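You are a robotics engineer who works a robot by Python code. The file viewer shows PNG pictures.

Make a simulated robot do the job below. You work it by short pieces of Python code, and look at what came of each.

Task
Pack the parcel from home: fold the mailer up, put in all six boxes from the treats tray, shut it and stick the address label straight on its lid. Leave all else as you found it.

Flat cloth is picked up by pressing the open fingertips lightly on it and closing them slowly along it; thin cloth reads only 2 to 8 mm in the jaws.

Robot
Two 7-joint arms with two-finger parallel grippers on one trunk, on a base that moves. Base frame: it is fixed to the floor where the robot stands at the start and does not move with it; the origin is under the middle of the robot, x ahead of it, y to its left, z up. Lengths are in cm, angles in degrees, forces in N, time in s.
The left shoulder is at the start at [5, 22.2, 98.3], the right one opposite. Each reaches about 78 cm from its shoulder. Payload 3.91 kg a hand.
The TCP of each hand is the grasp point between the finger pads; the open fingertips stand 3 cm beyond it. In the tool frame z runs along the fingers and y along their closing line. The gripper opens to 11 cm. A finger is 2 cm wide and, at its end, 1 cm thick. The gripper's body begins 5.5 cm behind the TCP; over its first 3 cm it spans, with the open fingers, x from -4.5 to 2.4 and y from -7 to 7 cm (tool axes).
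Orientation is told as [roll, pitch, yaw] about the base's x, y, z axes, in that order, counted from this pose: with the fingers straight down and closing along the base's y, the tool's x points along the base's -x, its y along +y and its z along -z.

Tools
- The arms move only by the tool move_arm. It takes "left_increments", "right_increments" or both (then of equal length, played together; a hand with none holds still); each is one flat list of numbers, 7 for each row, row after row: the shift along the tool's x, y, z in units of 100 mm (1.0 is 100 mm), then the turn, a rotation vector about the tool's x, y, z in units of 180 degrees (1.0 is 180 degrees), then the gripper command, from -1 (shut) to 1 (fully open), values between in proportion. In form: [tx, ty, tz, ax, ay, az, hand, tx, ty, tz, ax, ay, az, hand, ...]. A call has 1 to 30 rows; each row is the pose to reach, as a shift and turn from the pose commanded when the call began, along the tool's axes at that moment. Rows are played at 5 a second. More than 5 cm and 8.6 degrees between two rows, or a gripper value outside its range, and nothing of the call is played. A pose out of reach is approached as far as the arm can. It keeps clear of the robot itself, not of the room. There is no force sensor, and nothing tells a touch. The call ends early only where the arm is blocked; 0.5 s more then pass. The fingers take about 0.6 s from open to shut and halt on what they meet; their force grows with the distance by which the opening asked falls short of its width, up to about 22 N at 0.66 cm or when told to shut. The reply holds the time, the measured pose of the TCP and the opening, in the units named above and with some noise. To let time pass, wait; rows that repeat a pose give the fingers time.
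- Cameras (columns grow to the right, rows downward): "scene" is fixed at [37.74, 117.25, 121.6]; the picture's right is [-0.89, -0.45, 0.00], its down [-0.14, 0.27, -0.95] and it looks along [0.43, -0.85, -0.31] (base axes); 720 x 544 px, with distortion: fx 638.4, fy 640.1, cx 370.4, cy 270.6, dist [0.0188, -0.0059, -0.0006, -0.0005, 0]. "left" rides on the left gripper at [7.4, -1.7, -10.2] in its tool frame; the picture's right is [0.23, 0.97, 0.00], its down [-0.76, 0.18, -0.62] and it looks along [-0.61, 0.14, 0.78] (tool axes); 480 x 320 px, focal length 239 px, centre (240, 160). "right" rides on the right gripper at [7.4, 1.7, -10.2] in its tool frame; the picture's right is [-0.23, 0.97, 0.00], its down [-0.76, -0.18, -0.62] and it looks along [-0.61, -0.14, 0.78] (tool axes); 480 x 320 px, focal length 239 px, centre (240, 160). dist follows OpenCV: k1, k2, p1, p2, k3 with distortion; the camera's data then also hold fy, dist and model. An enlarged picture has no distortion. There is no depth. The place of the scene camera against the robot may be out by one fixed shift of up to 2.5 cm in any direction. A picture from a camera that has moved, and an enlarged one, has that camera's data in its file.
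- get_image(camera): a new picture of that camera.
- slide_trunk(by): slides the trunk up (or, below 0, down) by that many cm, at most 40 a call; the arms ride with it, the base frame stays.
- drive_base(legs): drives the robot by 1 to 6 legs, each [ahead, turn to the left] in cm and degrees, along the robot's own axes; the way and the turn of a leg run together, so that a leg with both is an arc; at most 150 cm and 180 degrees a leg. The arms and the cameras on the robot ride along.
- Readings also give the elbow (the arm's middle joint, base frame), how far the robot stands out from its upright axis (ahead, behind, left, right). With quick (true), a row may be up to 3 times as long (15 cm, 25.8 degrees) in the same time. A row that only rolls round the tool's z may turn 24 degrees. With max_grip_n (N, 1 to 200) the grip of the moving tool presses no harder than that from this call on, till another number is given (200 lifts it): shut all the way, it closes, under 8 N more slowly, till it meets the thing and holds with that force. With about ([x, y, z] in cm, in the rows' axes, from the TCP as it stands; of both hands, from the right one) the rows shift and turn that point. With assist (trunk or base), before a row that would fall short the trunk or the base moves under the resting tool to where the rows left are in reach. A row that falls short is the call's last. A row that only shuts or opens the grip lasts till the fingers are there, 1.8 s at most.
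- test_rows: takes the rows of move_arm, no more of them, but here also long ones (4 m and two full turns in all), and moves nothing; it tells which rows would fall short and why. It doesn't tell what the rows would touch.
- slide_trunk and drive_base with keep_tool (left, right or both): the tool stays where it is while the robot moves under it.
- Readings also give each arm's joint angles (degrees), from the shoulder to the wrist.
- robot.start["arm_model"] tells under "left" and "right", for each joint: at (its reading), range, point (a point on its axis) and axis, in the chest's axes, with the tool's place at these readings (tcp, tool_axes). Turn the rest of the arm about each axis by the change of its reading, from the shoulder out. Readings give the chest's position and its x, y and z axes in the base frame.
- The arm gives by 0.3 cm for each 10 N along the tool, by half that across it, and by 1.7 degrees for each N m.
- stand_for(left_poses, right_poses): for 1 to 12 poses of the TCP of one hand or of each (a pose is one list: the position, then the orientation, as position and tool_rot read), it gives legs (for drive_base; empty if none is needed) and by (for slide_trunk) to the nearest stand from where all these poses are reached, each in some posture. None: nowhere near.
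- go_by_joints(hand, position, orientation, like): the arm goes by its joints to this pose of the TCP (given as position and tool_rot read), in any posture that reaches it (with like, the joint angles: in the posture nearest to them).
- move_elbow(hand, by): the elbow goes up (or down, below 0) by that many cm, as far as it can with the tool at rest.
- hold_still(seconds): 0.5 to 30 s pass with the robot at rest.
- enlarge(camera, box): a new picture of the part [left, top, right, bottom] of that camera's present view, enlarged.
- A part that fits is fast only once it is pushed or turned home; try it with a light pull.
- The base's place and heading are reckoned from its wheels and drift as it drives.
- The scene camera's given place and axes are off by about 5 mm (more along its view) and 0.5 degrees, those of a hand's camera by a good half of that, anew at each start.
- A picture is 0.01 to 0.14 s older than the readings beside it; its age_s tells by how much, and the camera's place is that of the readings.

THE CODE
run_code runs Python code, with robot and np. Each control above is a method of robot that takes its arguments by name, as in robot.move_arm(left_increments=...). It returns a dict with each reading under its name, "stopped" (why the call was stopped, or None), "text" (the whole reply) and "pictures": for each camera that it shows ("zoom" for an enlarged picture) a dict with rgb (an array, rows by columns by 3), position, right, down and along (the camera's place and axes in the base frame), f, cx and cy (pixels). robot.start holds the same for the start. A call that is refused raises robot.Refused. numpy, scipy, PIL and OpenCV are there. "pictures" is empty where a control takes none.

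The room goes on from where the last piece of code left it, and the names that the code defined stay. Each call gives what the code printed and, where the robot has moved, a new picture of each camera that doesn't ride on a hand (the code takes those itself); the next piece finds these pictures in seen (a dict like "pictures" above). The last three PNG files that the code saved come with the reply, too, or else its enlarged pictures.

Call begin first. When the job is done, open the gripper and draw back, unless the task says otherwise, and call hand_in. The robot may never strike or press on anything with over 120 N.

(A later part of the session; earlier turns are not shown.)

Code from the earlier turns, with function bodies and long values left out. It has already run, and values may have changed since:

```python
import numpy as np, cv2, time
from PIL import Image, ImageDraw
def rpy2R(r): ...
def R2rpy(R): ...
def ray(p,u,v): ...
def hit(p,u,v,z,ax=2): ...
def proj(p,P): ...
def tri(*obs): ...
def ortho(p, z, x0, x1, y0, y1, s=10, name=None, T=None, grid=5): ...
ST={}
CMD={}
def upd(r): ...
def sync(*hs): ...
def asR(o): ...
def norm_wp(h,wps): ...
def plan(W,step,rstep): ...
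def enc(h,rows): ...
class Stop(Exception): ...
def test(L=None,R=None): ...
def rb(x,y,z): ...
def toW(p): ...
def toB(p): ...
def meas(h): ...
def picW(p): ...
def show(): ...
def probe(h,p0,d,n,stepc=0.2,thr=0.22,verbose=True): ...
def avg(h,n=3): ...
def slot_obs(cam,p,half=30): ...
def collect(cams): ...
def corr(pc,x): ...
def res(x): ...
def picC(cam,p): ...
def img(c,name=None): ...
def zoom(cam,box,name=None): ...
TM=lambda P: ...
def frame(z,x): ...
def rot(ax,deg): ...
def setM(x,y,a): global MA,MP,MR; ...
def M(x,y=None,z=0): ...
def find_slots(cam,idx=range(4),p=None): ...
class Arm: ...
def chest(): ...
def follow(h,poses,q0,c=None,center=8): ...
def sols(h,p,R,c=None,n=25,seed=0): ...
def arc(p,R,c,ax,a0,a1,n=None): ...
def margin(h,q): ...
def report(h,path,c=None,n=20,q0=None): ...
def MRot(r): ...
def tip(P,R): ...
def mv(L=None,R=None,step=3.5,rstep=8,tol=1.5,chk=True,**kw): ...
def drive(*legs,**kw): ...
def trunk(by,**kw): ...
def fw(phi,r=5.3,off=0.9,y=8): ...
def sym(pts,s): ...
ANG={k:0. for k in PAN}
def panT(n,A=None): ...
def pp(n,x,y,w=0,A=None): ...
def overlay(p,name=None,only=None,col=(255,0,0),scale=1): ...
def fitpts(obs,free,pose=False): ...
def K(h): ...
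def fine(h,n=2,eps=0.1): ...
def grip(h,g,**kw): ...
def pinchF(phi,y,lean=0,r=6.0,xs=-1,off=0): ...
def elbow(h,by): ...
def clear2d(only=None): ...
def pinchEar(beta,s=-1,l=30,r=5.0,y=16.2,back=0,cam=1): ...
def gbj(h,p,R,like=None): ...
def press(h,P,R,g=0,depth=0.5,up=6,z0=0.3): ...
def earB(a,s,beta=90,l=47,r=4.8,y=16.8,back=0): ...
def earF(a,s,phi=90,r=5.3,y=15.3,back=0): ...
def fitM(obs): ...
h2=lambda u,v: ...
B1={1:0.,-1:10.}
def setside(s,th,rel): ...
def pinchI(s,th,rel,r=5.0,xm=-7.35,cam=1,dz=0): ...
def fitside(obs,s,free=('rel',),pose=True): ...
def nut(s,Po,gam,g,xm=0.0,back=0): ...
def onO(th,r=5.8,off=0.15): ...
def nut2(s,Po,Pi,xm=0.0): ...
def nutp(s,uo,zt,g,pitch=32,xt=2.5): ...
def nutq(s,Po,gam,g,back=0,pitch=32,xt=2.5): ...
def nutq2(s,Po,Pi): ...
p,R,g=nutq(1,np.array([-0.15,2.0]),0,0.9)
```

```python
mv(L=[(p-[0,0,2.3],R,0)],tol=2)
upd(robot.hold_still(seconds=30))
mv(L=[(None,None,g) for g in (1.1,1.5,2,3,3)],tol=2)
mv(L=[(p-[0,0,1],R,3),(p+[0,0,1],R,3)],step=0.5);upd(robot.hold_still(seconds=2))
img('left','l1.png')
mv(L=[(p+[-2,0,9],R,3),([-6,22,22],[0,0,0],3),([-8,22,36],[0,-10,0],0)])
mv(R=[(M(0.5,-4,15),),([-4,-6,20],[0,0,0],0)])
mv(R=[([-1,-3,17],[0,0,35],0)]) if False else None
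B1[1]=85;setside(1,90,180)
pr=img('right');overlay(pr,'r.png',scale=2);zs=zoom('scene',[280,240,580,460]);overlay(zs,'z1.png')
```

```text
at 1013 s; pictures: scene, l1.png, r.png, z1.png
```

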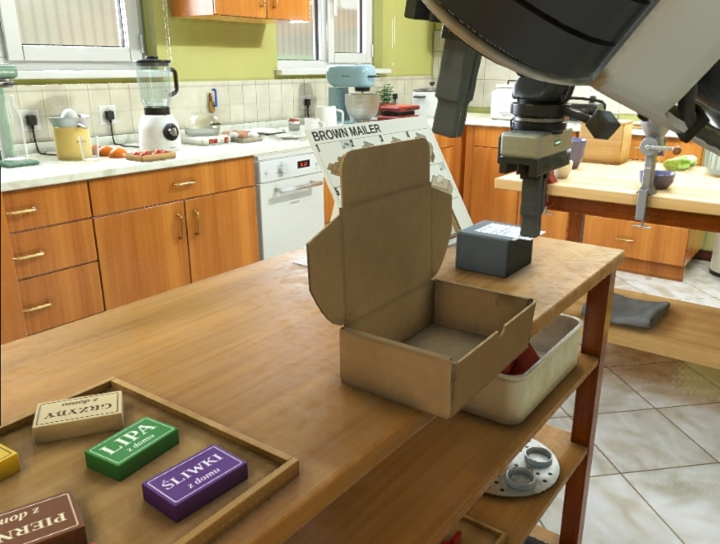

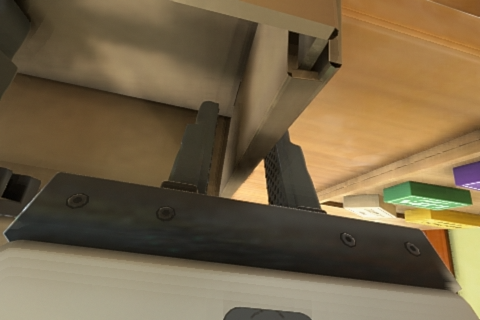

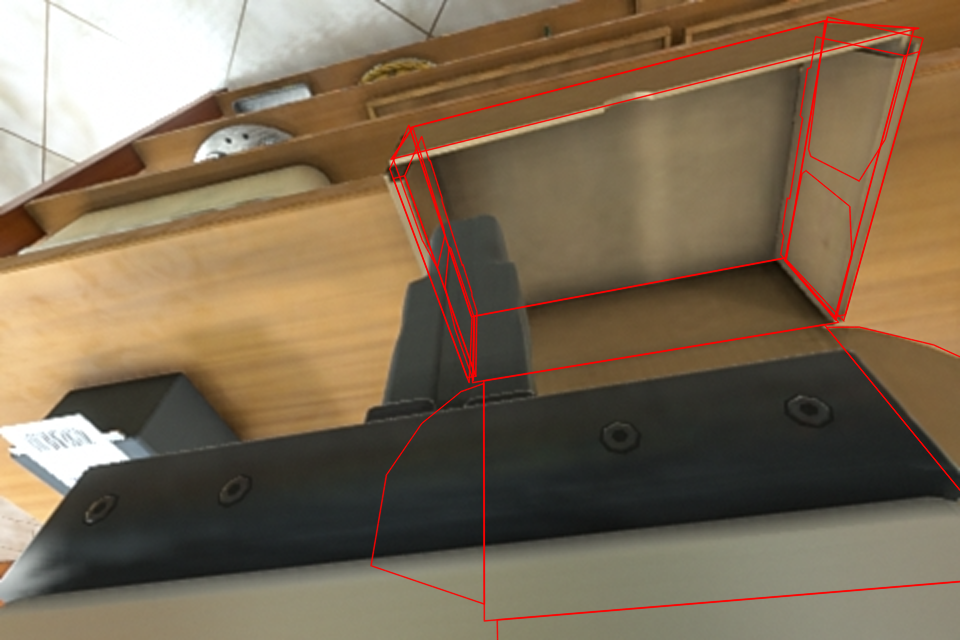

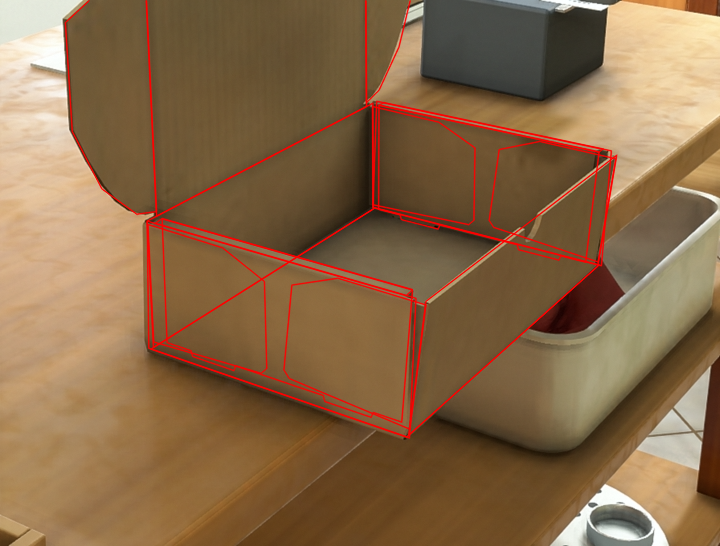

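```python
zoom('right',[370,20,450,140],'r.png')
mv(L=[([4,42,30],[0,0,10],0)])
pl=img('left');TA=zoom('left',[110,0,410,200]);Image.fromarray(pl['rgb']).save('l.png')
ortho(pl,2.4,-2,40,25,68,s=22,name='o.png',grid=5);
```

```text
at 1015 s; pictures: scene, r.png, l.png, o.png
```

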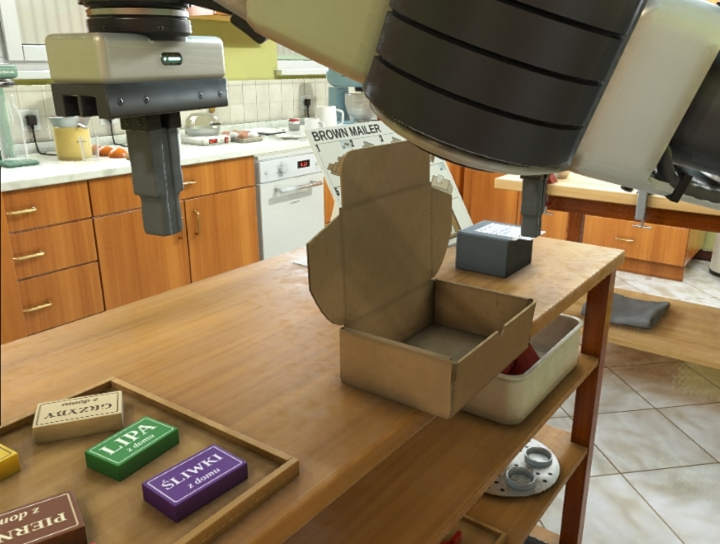

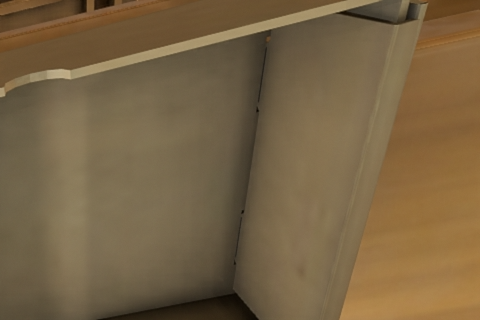

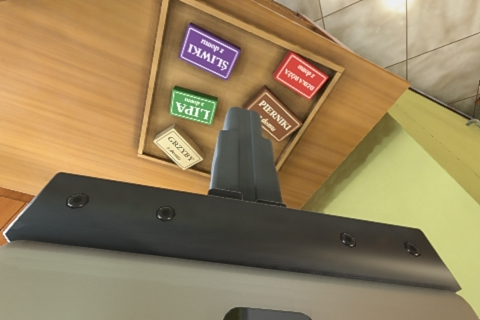

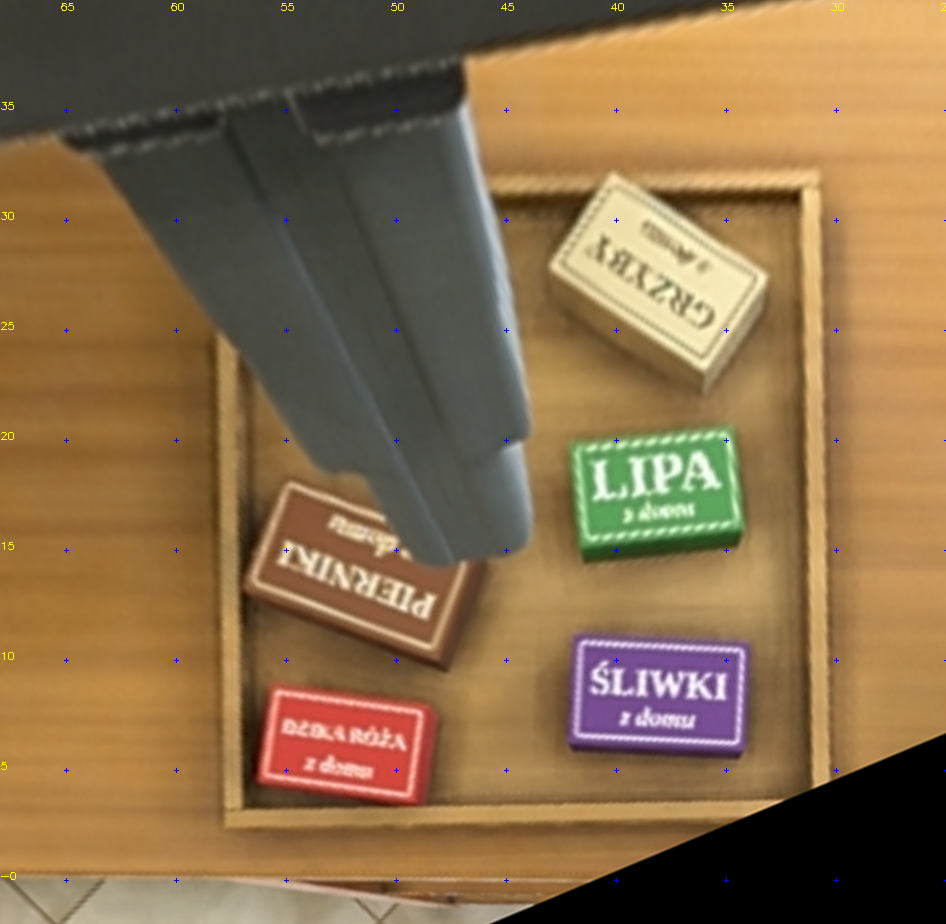

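```python
ANG['F']=88
mv(R=[([-5,-6,20],[0,0,-90],3),pinchF(88,-3.5,r=12),pinchF(88,-3.5,r=6)]);print(grip('right',0))
setM(10.5,6,0);p,R=pinchF(88,-3.5,r=6)
mv(R=[(p+[0,0,0.05],R)],step=1.2);grip('right',3)
mv(R=[pinchF(88,-3.5,r=16),([-4,-22,24],[0,0,-30],0)])
mv(L=[([-2,36,30],[0,0,0],0)])
drive((12,0));show()
overlay(zoom('scene',[200,100,620,480]),'z1.png')
```

```text
0.27
drive None [-34.25   1.4   31.58] [26.8, 50.77, -9.4]
left pos [10.06 35.87 29.56] rot [-0.6  0.3 -0.4] open 0.01 err [0. 0. 0.] J [114.5, 59.5, -91.2, 88.4, -77.1, 109.9, -149.2] elb [-14.08  48.12  38.3 ]
right pos [  7.8  -21.95  24.29] rot [ -0.3   0.1 -30.1] open 0.01 err [0. 0. 0.] J [115.3, 52.5, -100.1, 104.7, -72.7, 96.1, -98.3] elb [-11.38 -43.33  39.53]
t 1027.4 chest [-34.25   1.4   31.58] stopped None
at 1027 s; pictures: scene, z1.png
```

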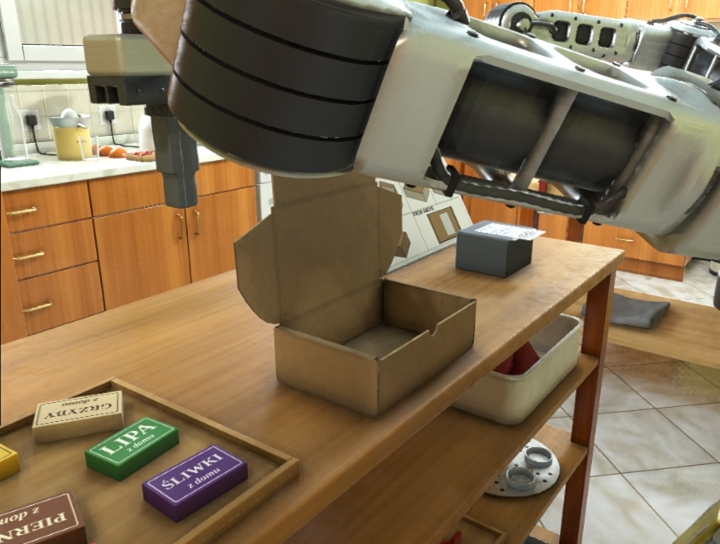

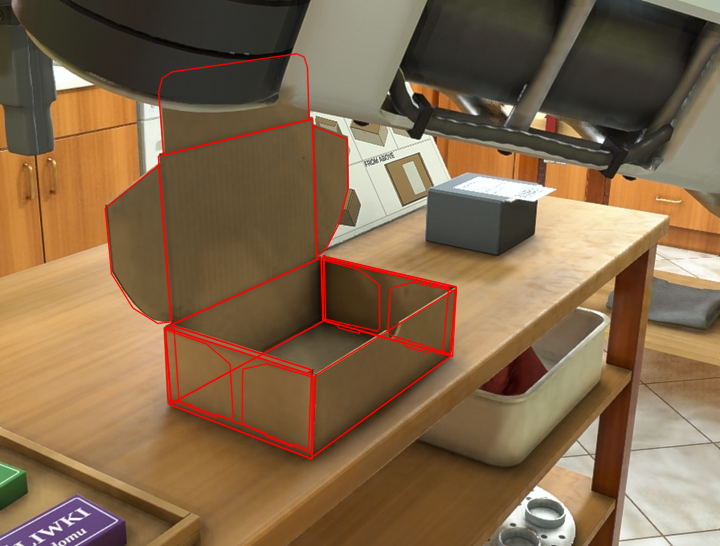

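```python
trunk(-5,keep_tool='both')
BX={'purple':(8.5,38),'green':(17.8,38.2),'tan':(27.5,38),'red':(6.3,52.2),'brown':(14,51.5),'yellow':(27,52)}
VIEWS={k:[] for k in BX}
def shoot():
    p=img('left');H,Wd=p['rgb'].shape[:2]
    for k,(x,y) in BX.items():
        c=np.array([x,y,2.6]);u,v=proj(p,c)[0];hw=6.2*p['f']/np.linalg.norm(c-p['position'])
        if (c-p['position'])@p['along']<3 or u<hw*.7 or u>Wd-hw*.7 or v<hw*.45 or v>178-hw*.4:continue
        if 205-hw*.6<u<285+hw*.6 and v>105-hw*.5:continue
        VIEWS[k].append(zoom('left',[max(0,u-hw*1.5),max(0,v-hw),min(Wd,u+hw*1.5),min(H,v+hw)]))
for P,o in [([2,45,24],[0,0,0]),([8,46,20],[0,0,0]),([16,45,20],[0,0,0]),([20,45,16],[0,-10,0]),([14,36,20],[0,0,30]),([6,34,18],[0,0,30]),([8,52,18],[0,0,-15]),([0,50,14],[0,0,0])]:
    mv(L=[(P,o,0)]);shoot()
print({k:len(v) for k,v in VIEWS.items()})
def sweep(k):
    x,y=BX[k];best=[]
    for z in np.arange(1.6,4.0,0.05):
        ims=[ortho(p,z,x-1.7,x+1.7,y-2.8,y+2.8,s=20,grid=0).astype(float).mean(2) for p in VIEWS[k]]
        ims=[cv2.GaussianBlur(i,(0,0),2) for i in ims];ims=[(i-i.mean())/i.std() for i in ims]
        best.append((np.mean([np.mean(a*b) for i,a in enumerate(ims) for b in ims[:i]]),z))
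    return max(best)
HT={}
for k in BX:
    c,HT[k]=sweep(k);print(k,round(c,2),round(HT[k],2))
tiles=[]
for k,(x,y) in BX.items():
    p=min(VIEWS[k],key=lambda p:np.linalg.norm(p['position'][:2]-[x,y])/p['position'][2])
    tiles.append(ortho(p,HT[k],x-6,x+6,y-6.5,y+6.5,s=26,grid=2))
tiles=[t[:312,:338] for t in tiles]
Image.fromarray(np.vstack([np.hstack(tiles[:3]),np.hstack(tiles[3:])])).save('o.png')
```

```text
trunk None [-34.33   1.3   26.75]
NOT RUN (chunk 0): left hand would fall short: row 5, 6 (row 5: joint 7 at its end (1 is at the shoulder); short by 1.0 cm and 3.0 degrees; another posture of the arm reaches the last pose; with assist the robot looks for a place from which the rows are in reach)
Traceback (most recent call last):
  File "code103", line 12, in <module>
    mv(L=[(P,o,0)]);shoot()
    ~~^^^^^^^^^^^^^
  File "code24", line 12, in mv
    print('NOT RUN (chunk %d):'%i,t);raise Stop('test')
                                     ^^^^^^^^^^^^^^^^^^
Stop: test
at 1036 s; pictures: scene, 1103_zoom.png, 1104_zoom.png, 1108_zoom.png
```

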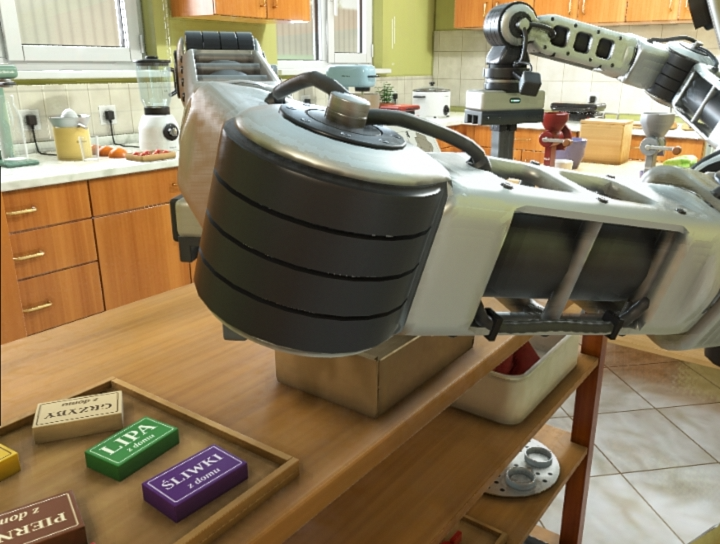

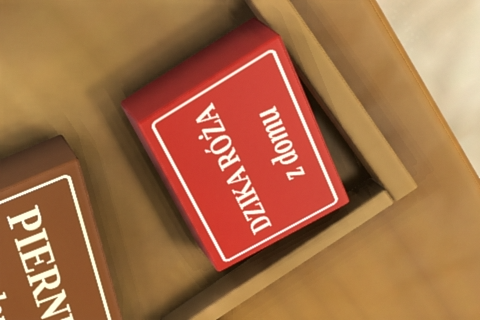

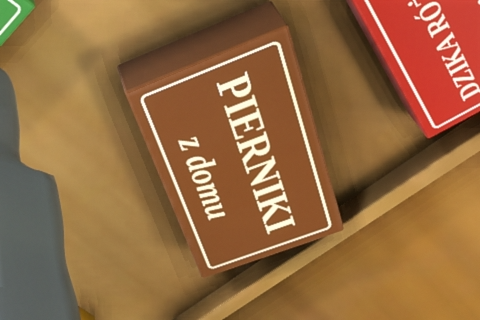

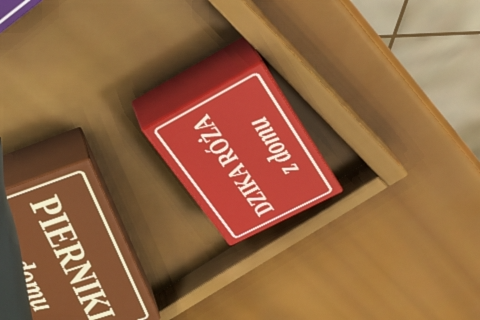

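```python
for P,o in [([6,54,18],[0,0,10]),([14,56,14],[0,-15,15])]:
    try:mv(L=[(P,o,0)]);shoot()
    except Stop:pass
print({k:len(v) for k,v in VIEWS.items()})
def sweep(k):
    x,y=BX[k];best=[]
    for z in np.arange(1.6,4.4,0.05):
        ims=[ortho(p,z,x-1.7,x+1.7,y-2.8,y+2.8,s=20,grid=0).astype(float).mean(2) for p in VIEWS[k]]
        ims=[cv2.GaussianBlur(i,(0,0),2) for i in ims];ims=[(i-i.mean())/i.std() for i in ims]
        best.append((np.mean([np.mean(a*b) for i,a in enumerate(ims) for b in ims[:i]]),z))
    return max(best)
HT={}
for k in BX:
    c,HT[k]=sweep(k);print(k,round(c,2),round(HT[k],2))
tiles=[]
for k,(x,y) in BX.items():
    p=min(VIEWS[k],key=lambda p:np.linalg.norm(p['position'][:2]-[x,y])/p['position'][2])
    x=round(x);y=round(y)
    tiles.append(ortho(p,HT[k],x-6,x+6,y-6,y+6,s=30,grid=2)[:360,:360])
Image.fromarray(np.vstack([np.hstack(tiles[:3]),np.hstack(tiles[3:])])).save('o.png')
```

```text
{'purple': 3, 'green': 4, 'tan': 3, 'red': 4, 'brown': 2, 'yellow': 1}
purple 0.94 2.5
green 0.94 2.2
tan 0.89 2.35
red 0.96 2.5
brown 0.9 2.8
numpy/_core/fromnumeric.py:3860: RuntimeWarning: Mean of empty slice.
  return _methods._mean(a, axis=axis, dtype=dtype,
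numpy/_core/_methods.py:144: RuntimeWarning: invalid value encountered in scalar divide
  ret = ret.dtype.type(ret / rcount)
yellow nan 1.6
at 1039 s; pictures: scene, o.png
```

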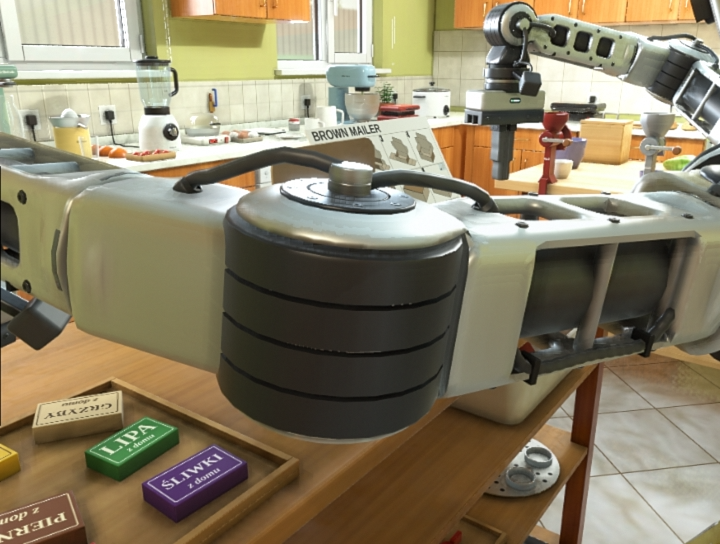

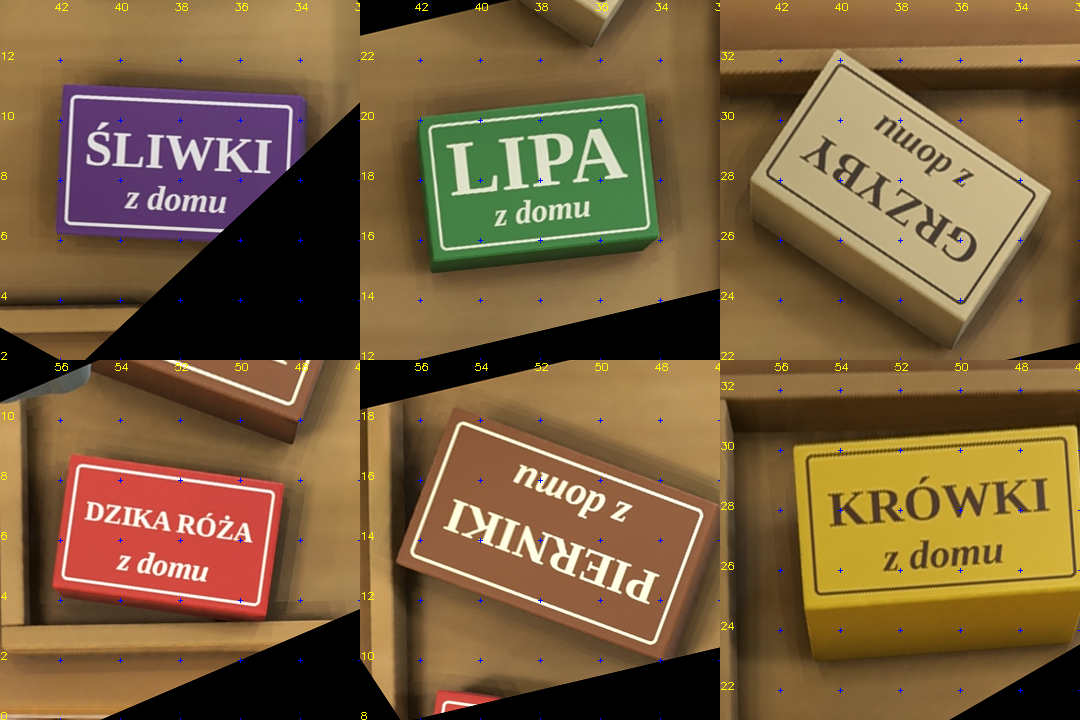

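```python
drive((2,0))
mv(L=[([23,40,15],[0,-8,10],0)]);shoot();pa=img('left','l1.png')
mv(L=[([23,47,12],[0,-10,30],0)]);shoot();pb=img('left','l2.png')
for k in('tan','yellow'):print(k,len(VIEWS[k]),sweep(k))
zs=zoom('scene',[20,350,200,486],'z1.png');show()
```

```text
drive None [-32.35   1.34  26.96] [28.77, 50.3, -9.3]
tan 3 (np.float64(0.8909375975558703), np.float64(2.3500000000000005))
yellow 2 (np.float64(0.992989500080607), np.float64(2.750000000000001))
left pos [22.72 46.91 12.23] rot [ 0.2 -9.9 30.1] open 0.01 err [-0.28 -0.09  0.23] J [102.1, 54.5, -103.0, 62.1, -88.6, 82.8, -142.5] elb [-8.88 46.51 30.8 ]
right pos [  9.68 -22.22  24.2 ] rot [ -0.2   0.  -30.1] open 0.01 err [-0.04 -0.02  0.02] J [119.6, 50.5, -97.7, 100.3, -68.7, 101.7, -99.4] elb [ -9.38 -42.75  36.88]
t 1042.6 chest [-32.39   1.33  26.97] stopped None
at 1043 s; pictures: scene, l1.png, l2.png, z1.png
```

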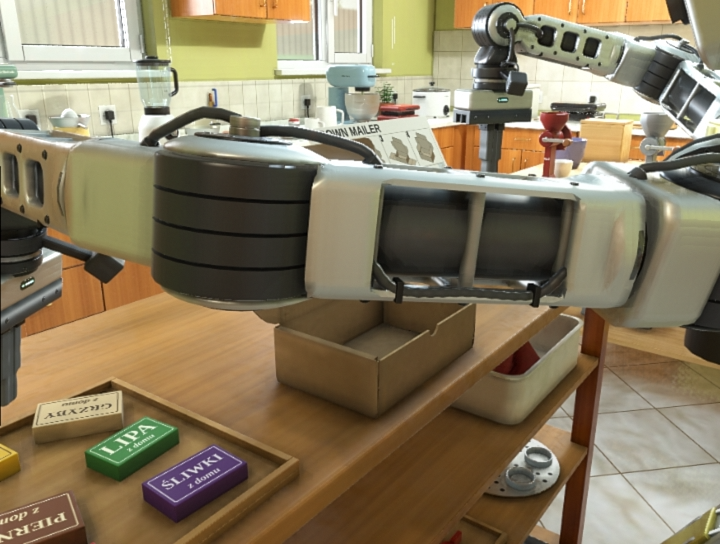

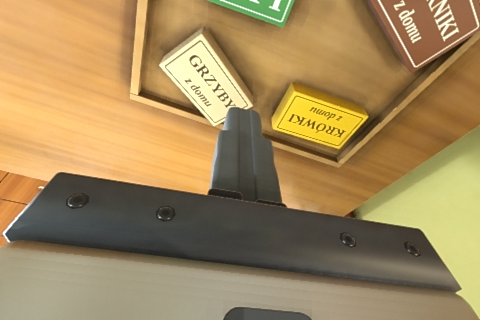

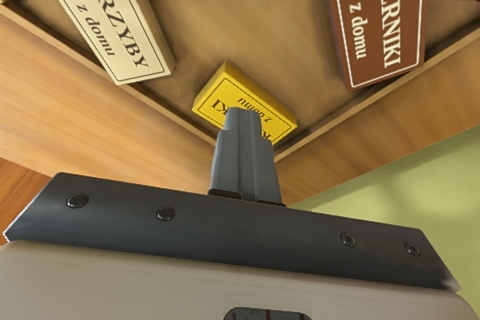

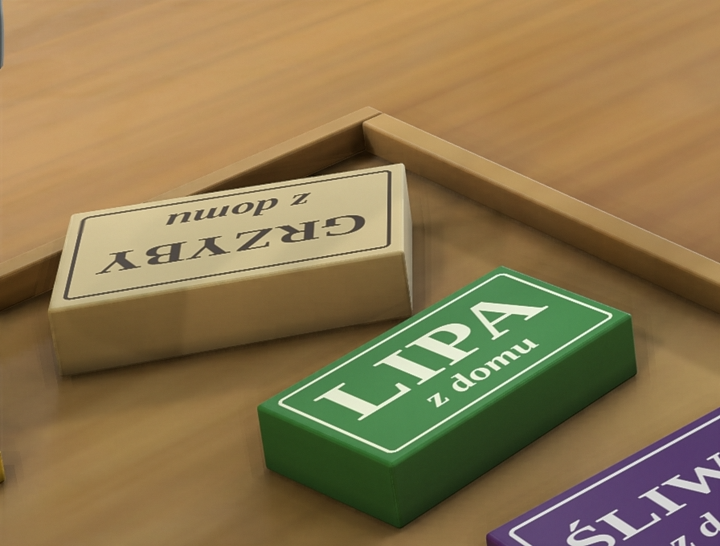

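```python
mv(L=[([23,40,15],[0,-8,10],0)]);pa=img('left');za=zoom('left',[110,50,200,110],'z2.png');zb=zoom('left',[130,15,280,135],'z3.png')
for z in (0.3,0.5,1.3,1.5,1.7):print(z,hit(zs,364,121,z),hit(zs,367,151,z),hit(zs,370,107,z))
for z in (2.2,2.35,2.6,2.8):print('tan',z,[hit(zs,*q,z)[:2] for q in [(49,313),(72,213),(404,164),(405,252)]])
for z in (0.3,0.5):print('tanbot',z,hit(zs,62,375,z),hit(zs,412,315,z))
ortho(zb,2.35,21,35,31,45,s=50,name='o.png',grid=1)
```

```text
0.3 [34.72 30.12  0.3 ] [32.9 31.2  0.3] [35.41 29.46  0.3 ]
0.5 [34.36 30.33  0.5 ] [32.55 31.4   0.5 ] [35.04 29.68  0.5 ]
1.3 [32.9  31.16  1.3 ] [31.13 32.21  1.3 ] [33.57 30.52  1.3 ]
1.5 [32.54 31.37  1.5 ] [30.77 32.41  1.5 ] [33.21 30.73  1.5 ]
1.7 [32.17 31.58  1.7 ] [30.42 32.62  1.7 ] [32.84 30.95  1.7 ]
tan 2.2 [array([28.33, 42.98]), array([32.88, 39.99]), array([27.99, 32.95]), array([23.66, 35.8 ])]
tan 2.35 [array([28.07, 43.09]), array([32.6 , 40.12]), array([27.73, 33.1 ]), array([23.42, 35.94])]
tan 2.6 [array([27.64, 43.28]), array([32.13, 40.32]), array([27.3 , 33.35]), array([23.02, 36.17])]
tan 2.8 [array([27.29, 43.43]), array([31.76, 40.49]), array([26.95, 33.56]), array([22.69, 36.36])]
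tanbot 0.3 [28.41 42.91  0.3 ] [23.65 35.84  0.3 ]
tanbot 0.5 [28.08 43.05  0.5 ] [23.34 36.02  0.5 ]
at 1044 s; pictures: scene, z2.png, z3.png, o.png
```

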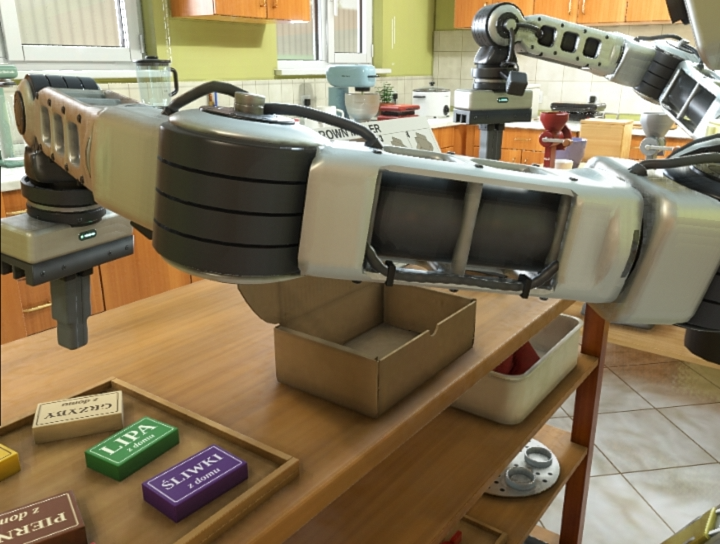

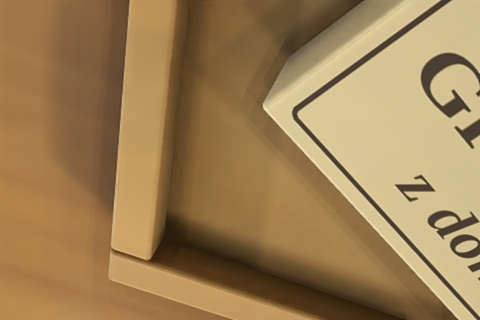

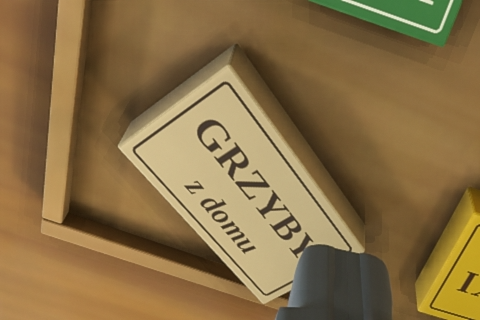

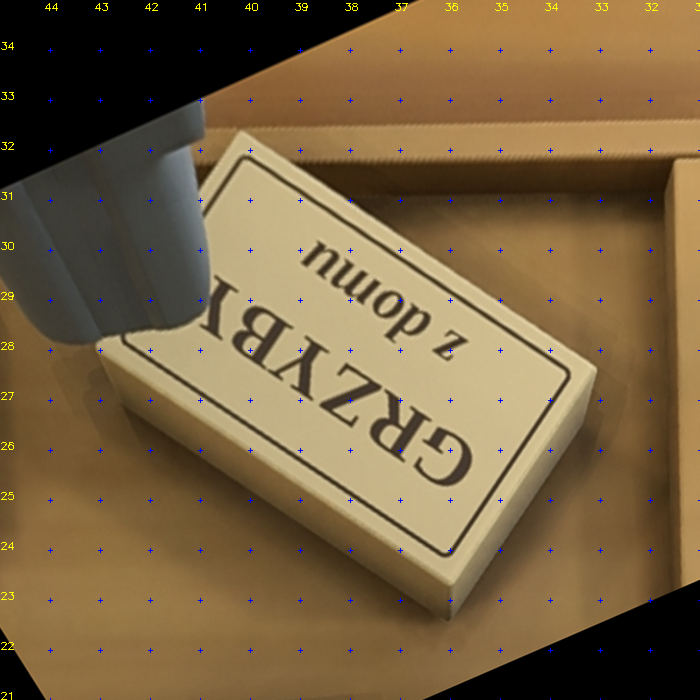

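```python
ortho(VIEWS['yellow'][-1],2.75,21,33,44,58,s=40,name='o.png',grid=1)
TB={'tan':((27.85,38.07),56,5.15,2.35),'purple':((8.5,38.0),87.4,4.97,2.5),'green':((18.1,38.07),95.8,4.8,2.2),'red':((6.12,52.4),82.4,4.53,2.5),'brown':((14.24,51.36),70.1,5.53,2.8)}
HOLD={}
def gpose(c,a,lean,zt):
    R=rot('z',a)@rpy2R([0,-lean,0]);L=np.radians(lean)
    # pad centre line passes over c about 1 cm above the lowest tip corner
    T=np.array([c[0],c[1],zt+np.sin(L)])+rot('z',a)@[0.7*np.tan(L),0,0]
    return T-3*R[:,2],R
def pick(k,lean=0,zt=0.8,extra=1.7,name='l.png'):
    c,a,w,top=TB[k];p,R=gpose(c,a,lean,zt)
    mv(L=[(p+[0,0,9],R,w+extra),(p+[0,0,3.2],)]);fine('left',1)
    mv(L=[(p,)],step=1.5);e=fine('left',1)
    g=grip('left',0,max_grip_n=12);upd(robot.hold_still(seconds=0.6));g=ST['left_opening'];print(k,'err',e,'grip',g)
    HOLD.update(k=k,lean=lean,dz=zt+(meas('left')[0]-p)[2]-0.5,w=w)
    if abs(g-w)>0.5:raise Stop('bad grip')
    mv(L=[(p+[0,0,2],),(p+[0,0,12],)],step=2.5);img('left',name);print('held',ST['left_opening'])
pick('tan',lean=12)
```

```text
tan err [-0.04 -0.06  0.06] grip 5.08
held 5.08
at 1051 s; pictures: scene, o.png, l.png
```

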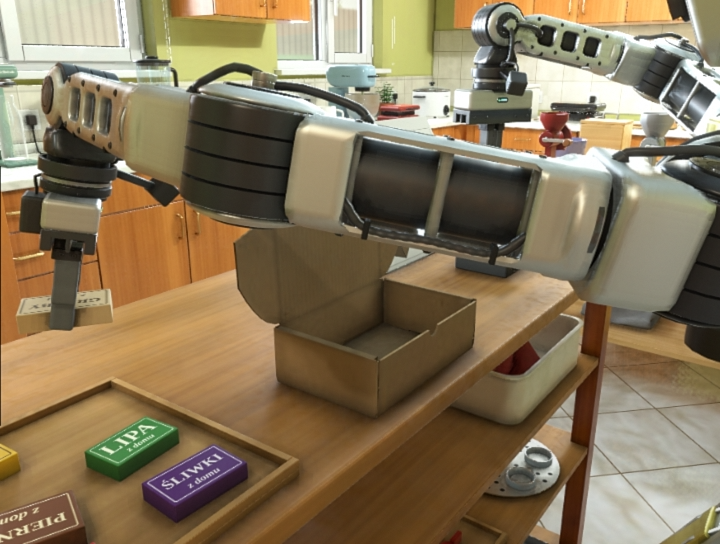

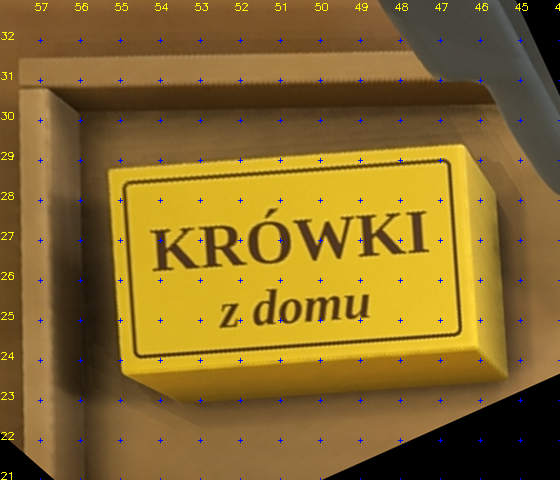

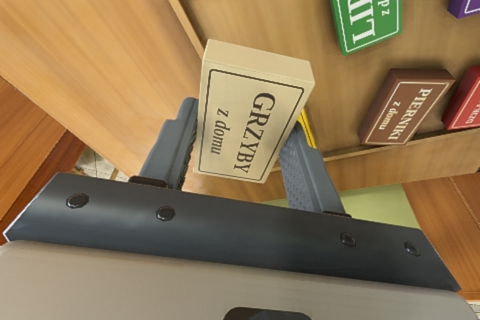

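```python
TB['yellow']=((26.5,50.68),94.1,5.15,2.75)
def ppose(xm,ym,floor):
    return gpose(M(xm,ym)[:2],MA,HOLD['lean'],floor+HOLD['dz'])
def over(xm,ym):
    p,R=ppose(xm,ym,11);q=CMD['left'][0]
    mv(L=[([min(q[0],10),34,p[2]+1],R),(p+[-1,0,0],),(p,)]);fine('left',1)
over(1.0,-6.7)
pl=img('left');overlay(pl,'l.png',scale=2);overlay(zoom('scene',[200,180,560,450]),'z1.png')
```

```text
at 1055 s; pictures: scene, l.png, z1.png
```

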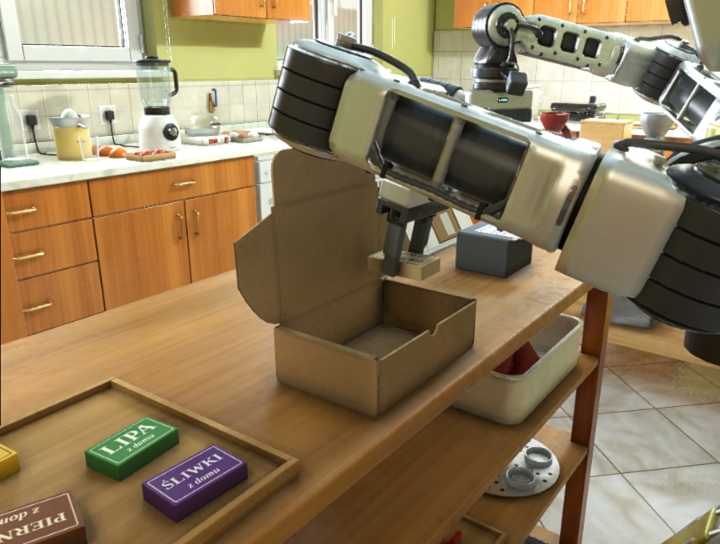

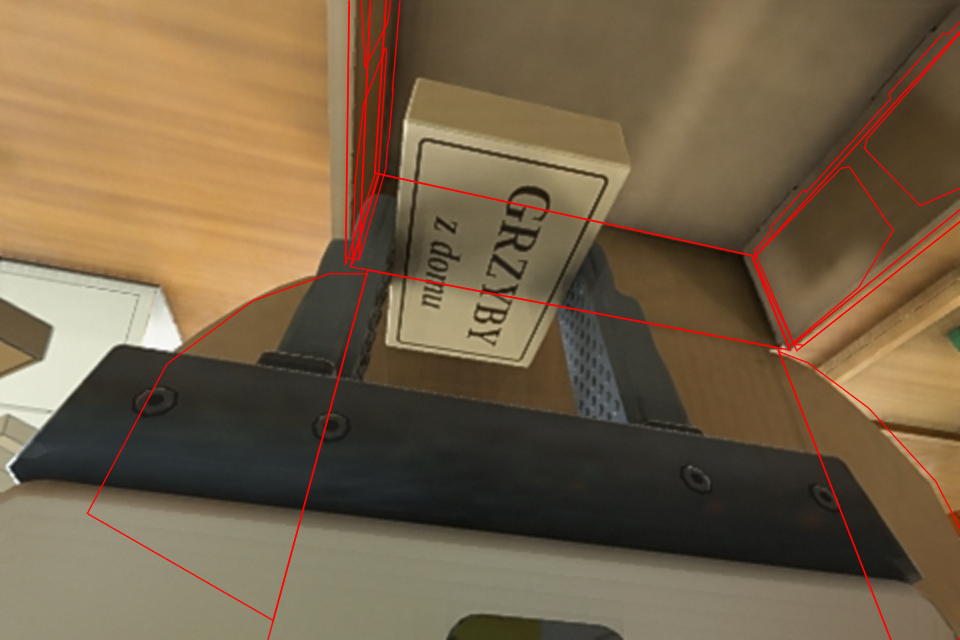

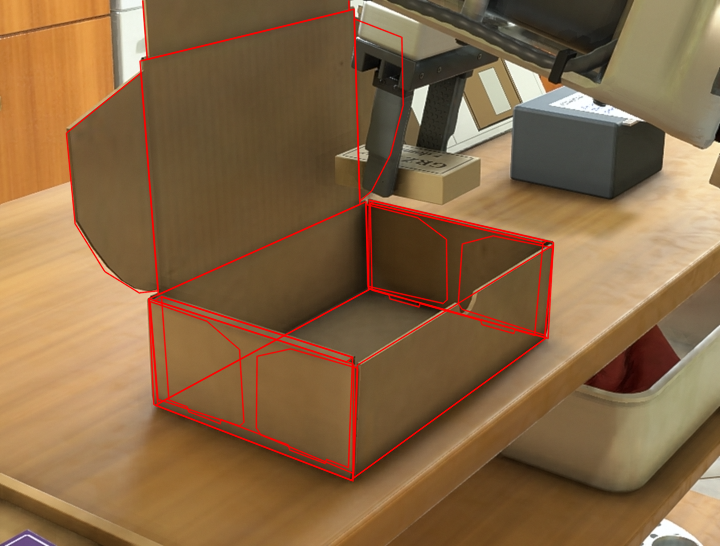

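```python
setM(10.45,5.72,0)
def place(xm,ym,floor,name=None):
    p,R=ppose(xm,ym,floor)
    mv(L=[(p+[0,0,3.0],R)],step=2.5);fine('left',1)
    mv(L=[(p+[0,0,0.6],)],step=1.2);fine('left',1)
    mv(L=[(p+[0,0,0.0],)],step=0.4);e=meas('left')[0]-p
    g=HOLD['w']+0.55;mv(L=[(None,None,g)]*3,chk=False);print('placed',HOLD['k'],'err',e,ST['left_opening'])
    mv(L=[(p+[0,0,2.5],)],step=1.2);mv(L=[([p[0]-1,p[1],15],)])
    if name:overlay(img('left'),name,only=['base','F','B'],scale=2)
def totray():
    mv(L=[([8,32,15],)])
place(1.0,-6.6,0.27,'l1.png')
totray();pick('purple',name='l2.png');over(1.0,-0.1);place(1.0,-0.1,0.27,'l3.png')
```

```text
placed tan err [-0.07 -0.21  0.15] 5.64
purple err [ 0.07 -0.    0.02] grip 4.93
held 4.95
placed purple err [ 0.17  0.08 -0.23] 5.58
at 1086 s; pictures: scene, l1.png, l2.png, l3.png
```

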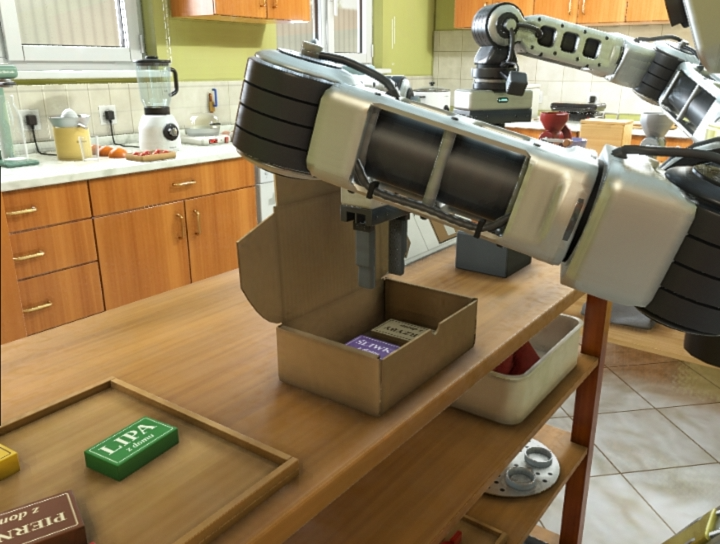

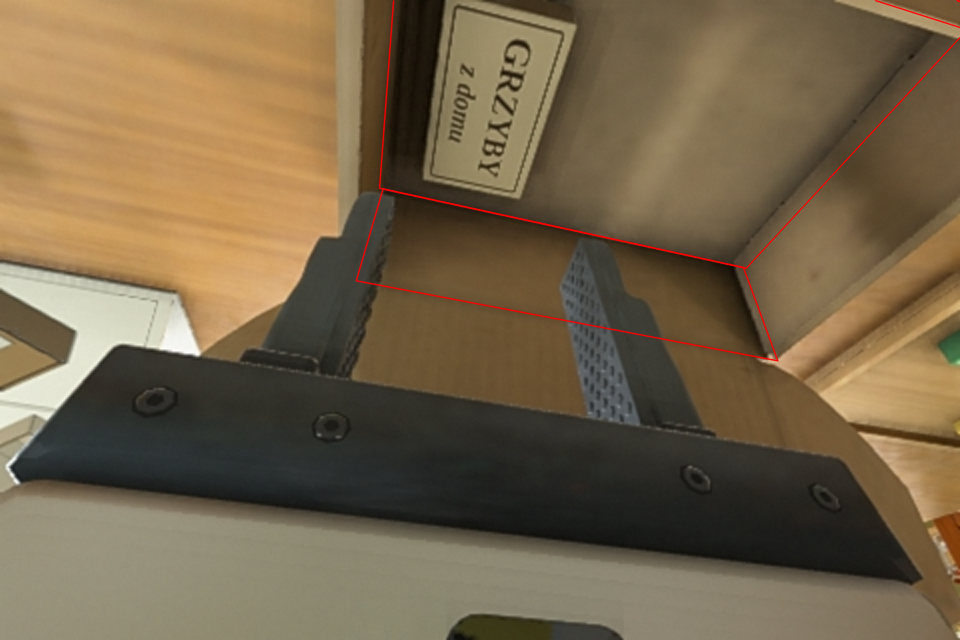

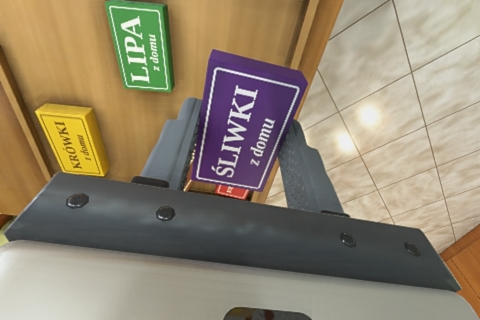

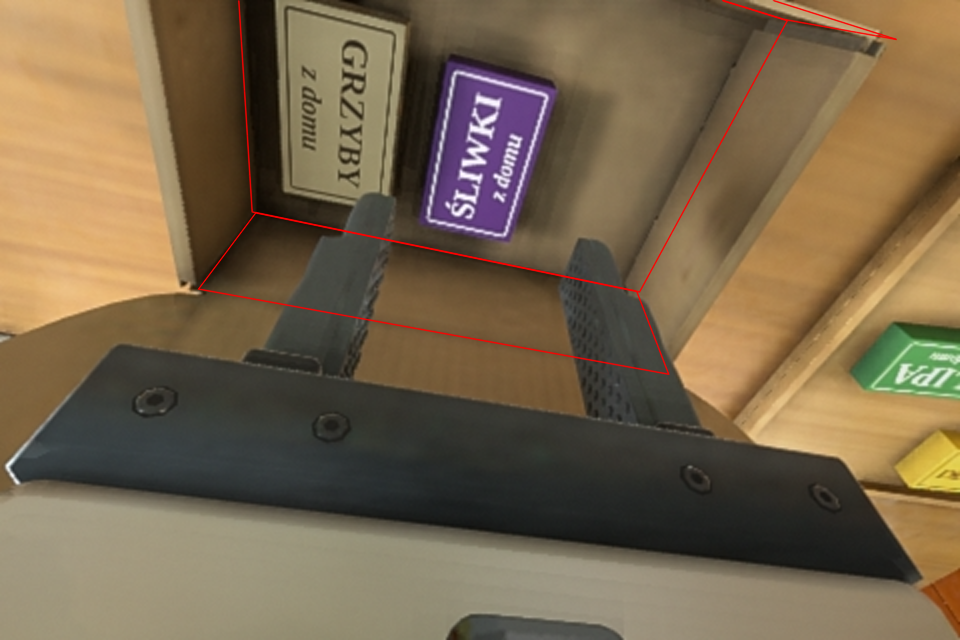

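```python
import inspect
show()
print(TB)
p=img('scene','s.png'); q=img('left','l.png')
```

```text
left pos [10.76  5.41 14.66] rot [0.  0.1 0.3] open 5.58 err [ 0.31 -0.21 -0.34] J [106.5, 20.7, -97.4, 94.1, -74.6, 87.7, -107.6] elb [ 0.2  32.21 34.24]
right pos [  9.71 -22.13  24.19] rot [ -0.3   0.  -30.1] open 0.01 err [-0.01  0.08  0.01] J [119.8, 50.4, -97.6, 100.0, -68.5, 102.0, -99.4] elb [ -9.6  -42.15  36.51]
t 1086.2 chest [-32.39   1.33  26.63] stopped None
{'tan': ((27.85, 38.07), 56, 5.15, 2.35), 'purple': ((8.5, 38.0), 87.4, 4.97, 2.5), 'green': ((18.1, 38.07), 95.8, 4.8, 2.2), 'red': ((6.12, 52.4), 82.4, 4.53, 2.5), 'brown': ((14.24, 51.36), 70.1, 5.53, 2.8), 'yellow': ((26.5, 50.68), 94.1, 5.15, 2.75)}
at 1086 s; pictures: s.png, l.png
```

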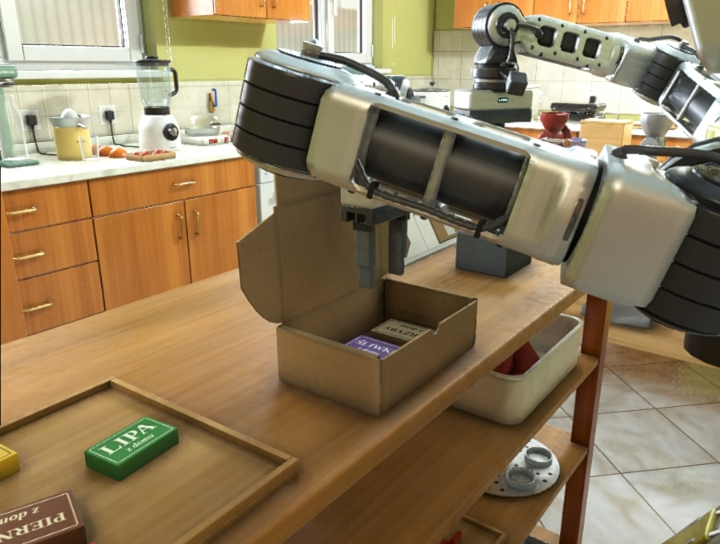

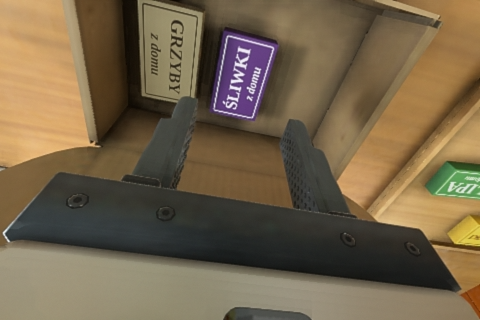

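```python
overlay(q,'l.png',only=['base','F','B','brL','brR'],scale=2)
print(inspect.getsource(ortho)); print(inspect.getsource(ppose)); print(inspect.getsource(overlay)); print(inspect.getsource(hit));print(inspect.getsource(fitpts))
ortho(q,2.27,0,22,-10,20,30,'o.png',1)
```

```text
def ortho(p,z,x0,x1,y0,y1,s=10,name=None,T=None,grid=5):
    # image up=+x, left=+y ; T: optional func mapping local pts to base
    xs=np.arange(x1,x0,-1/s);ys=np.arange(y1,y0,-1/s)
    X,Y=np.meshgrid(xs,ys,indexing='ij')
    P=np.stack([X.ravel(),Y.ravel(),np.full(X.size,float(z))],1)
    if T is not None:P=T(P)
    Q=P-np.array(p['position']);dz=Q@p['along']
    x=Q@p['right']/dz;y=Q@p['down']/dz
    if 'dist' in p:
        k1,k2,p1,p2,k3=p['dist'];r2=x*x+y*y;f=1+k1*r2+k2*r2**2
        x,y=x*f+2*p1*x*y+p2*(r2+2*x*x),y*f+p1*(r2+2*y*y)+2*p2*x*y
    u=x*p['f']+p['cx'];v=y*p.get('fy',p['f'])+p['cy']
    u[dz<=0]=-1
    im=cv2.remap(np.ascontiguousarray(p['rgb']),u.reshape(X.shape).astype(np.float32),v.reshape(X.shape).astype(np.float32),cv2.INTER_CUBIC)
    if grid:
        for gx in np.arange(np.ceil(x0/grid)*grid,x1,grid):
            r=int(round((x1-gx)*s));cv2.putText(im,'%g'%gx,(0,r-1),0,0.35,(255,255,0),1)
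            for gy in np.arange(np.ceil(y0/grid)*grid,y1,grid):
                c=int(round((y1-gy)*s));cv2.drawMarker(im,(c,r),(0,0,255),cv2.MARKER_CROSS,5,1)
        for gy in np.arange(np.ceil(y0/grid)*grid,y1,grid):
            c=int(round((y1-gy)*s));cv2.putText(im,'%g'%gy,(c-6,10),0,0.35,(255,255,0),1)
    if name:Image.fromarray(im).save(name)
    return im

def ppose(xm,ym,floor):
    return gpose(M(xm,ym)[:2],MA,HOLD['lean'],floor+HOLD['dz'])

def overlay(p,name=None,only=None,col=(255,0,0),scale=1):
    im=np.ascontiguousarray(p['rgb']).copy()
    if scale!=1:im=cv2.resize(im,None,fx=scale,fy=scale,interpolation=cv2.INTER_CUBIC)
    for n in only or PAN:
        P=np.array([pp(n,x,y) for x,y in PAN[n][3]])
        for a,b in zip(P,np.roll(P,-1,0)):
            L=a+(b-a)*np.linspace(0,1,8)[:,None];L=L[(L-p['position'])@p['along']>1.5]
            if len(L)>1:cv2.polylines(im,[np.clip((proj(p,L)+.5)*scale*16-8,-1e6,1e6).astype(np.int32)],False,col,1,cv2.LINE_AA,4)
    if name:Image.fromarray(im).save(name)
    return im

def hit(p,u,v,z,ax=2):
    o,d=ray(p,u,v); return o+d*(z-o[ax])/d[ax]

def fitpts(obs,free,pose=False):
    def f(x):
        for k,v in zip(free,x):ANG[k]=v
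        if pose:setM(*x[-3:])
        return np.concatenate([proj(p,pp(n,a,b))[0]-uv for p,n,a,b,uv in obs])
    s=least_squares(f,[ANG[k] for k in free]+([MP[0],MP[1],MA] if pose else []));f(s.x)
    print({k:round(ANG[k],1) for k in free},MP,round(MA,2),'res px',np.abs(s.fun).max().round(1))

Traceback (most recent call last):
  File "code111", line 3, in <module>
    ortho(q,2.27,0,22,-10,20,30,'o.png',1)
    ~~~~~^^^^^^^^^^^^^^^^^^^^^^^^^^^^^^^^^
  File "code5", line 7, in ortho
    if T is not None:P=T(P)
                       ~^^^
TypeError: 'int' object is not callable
at 1086 s; pictures: l.png
```

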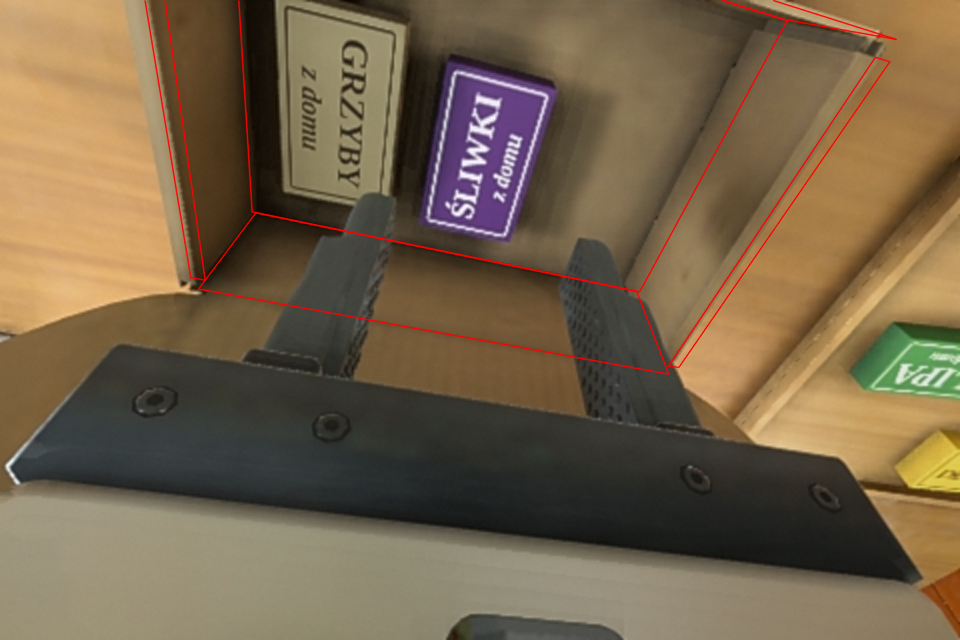

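```python
def Mi(P): return rot('z',-MA)@(np.array(P)-M(0,0,0))
for nm,u,v,z in [('pur fl',556,85,2.27),('pur bl',511,241,2.27),('pur fr',449,57,2.27),('pur br',420,221,2.27),('wall bot f',762,30,0.27),('wall bot b',628,275,0.27),('wall top f',868,54,7.4),('wall top b',664,355,7.4),('R wall bot b',255,212,0.27),('Rw top b',203,278,7.4)]:
    print(nm,Mi(hit(q,u/2-.25,v/2-.25,z)).round(2))
```

```text
pur fl [-3.04  2.3   2.27]
pur bl [4.83 2.48 2.27]
pur fr [-3.02 -2.45  2.27]
pur br [ 4.8  -2.46  2.27]
wall bot f [-6.96 10.87  0.27]
wall bot b [ 6.48 10.52  0.27]
wall top f [-7.22 10.9   7.4 ]
wall top b [ 6.55 10.63  7.4 ]
R wall bot b [  7.45 -11.56   0.27]
Rw top b [  7.05 -11.22   7.4 ]
at 1086 s; pictures: none, as the robot has not moved
```

```python
totray();pick('green');over(1.0,6.3)
overlay(img('left'),'l2.png',only=['base','F','B','brL','brR'],scale=2)
```

```text
green err [ 0.05 -0.14  0.07] grip 4.73
held 4.7
at 1102 s; pictures: scene, l.png, l2.png
```

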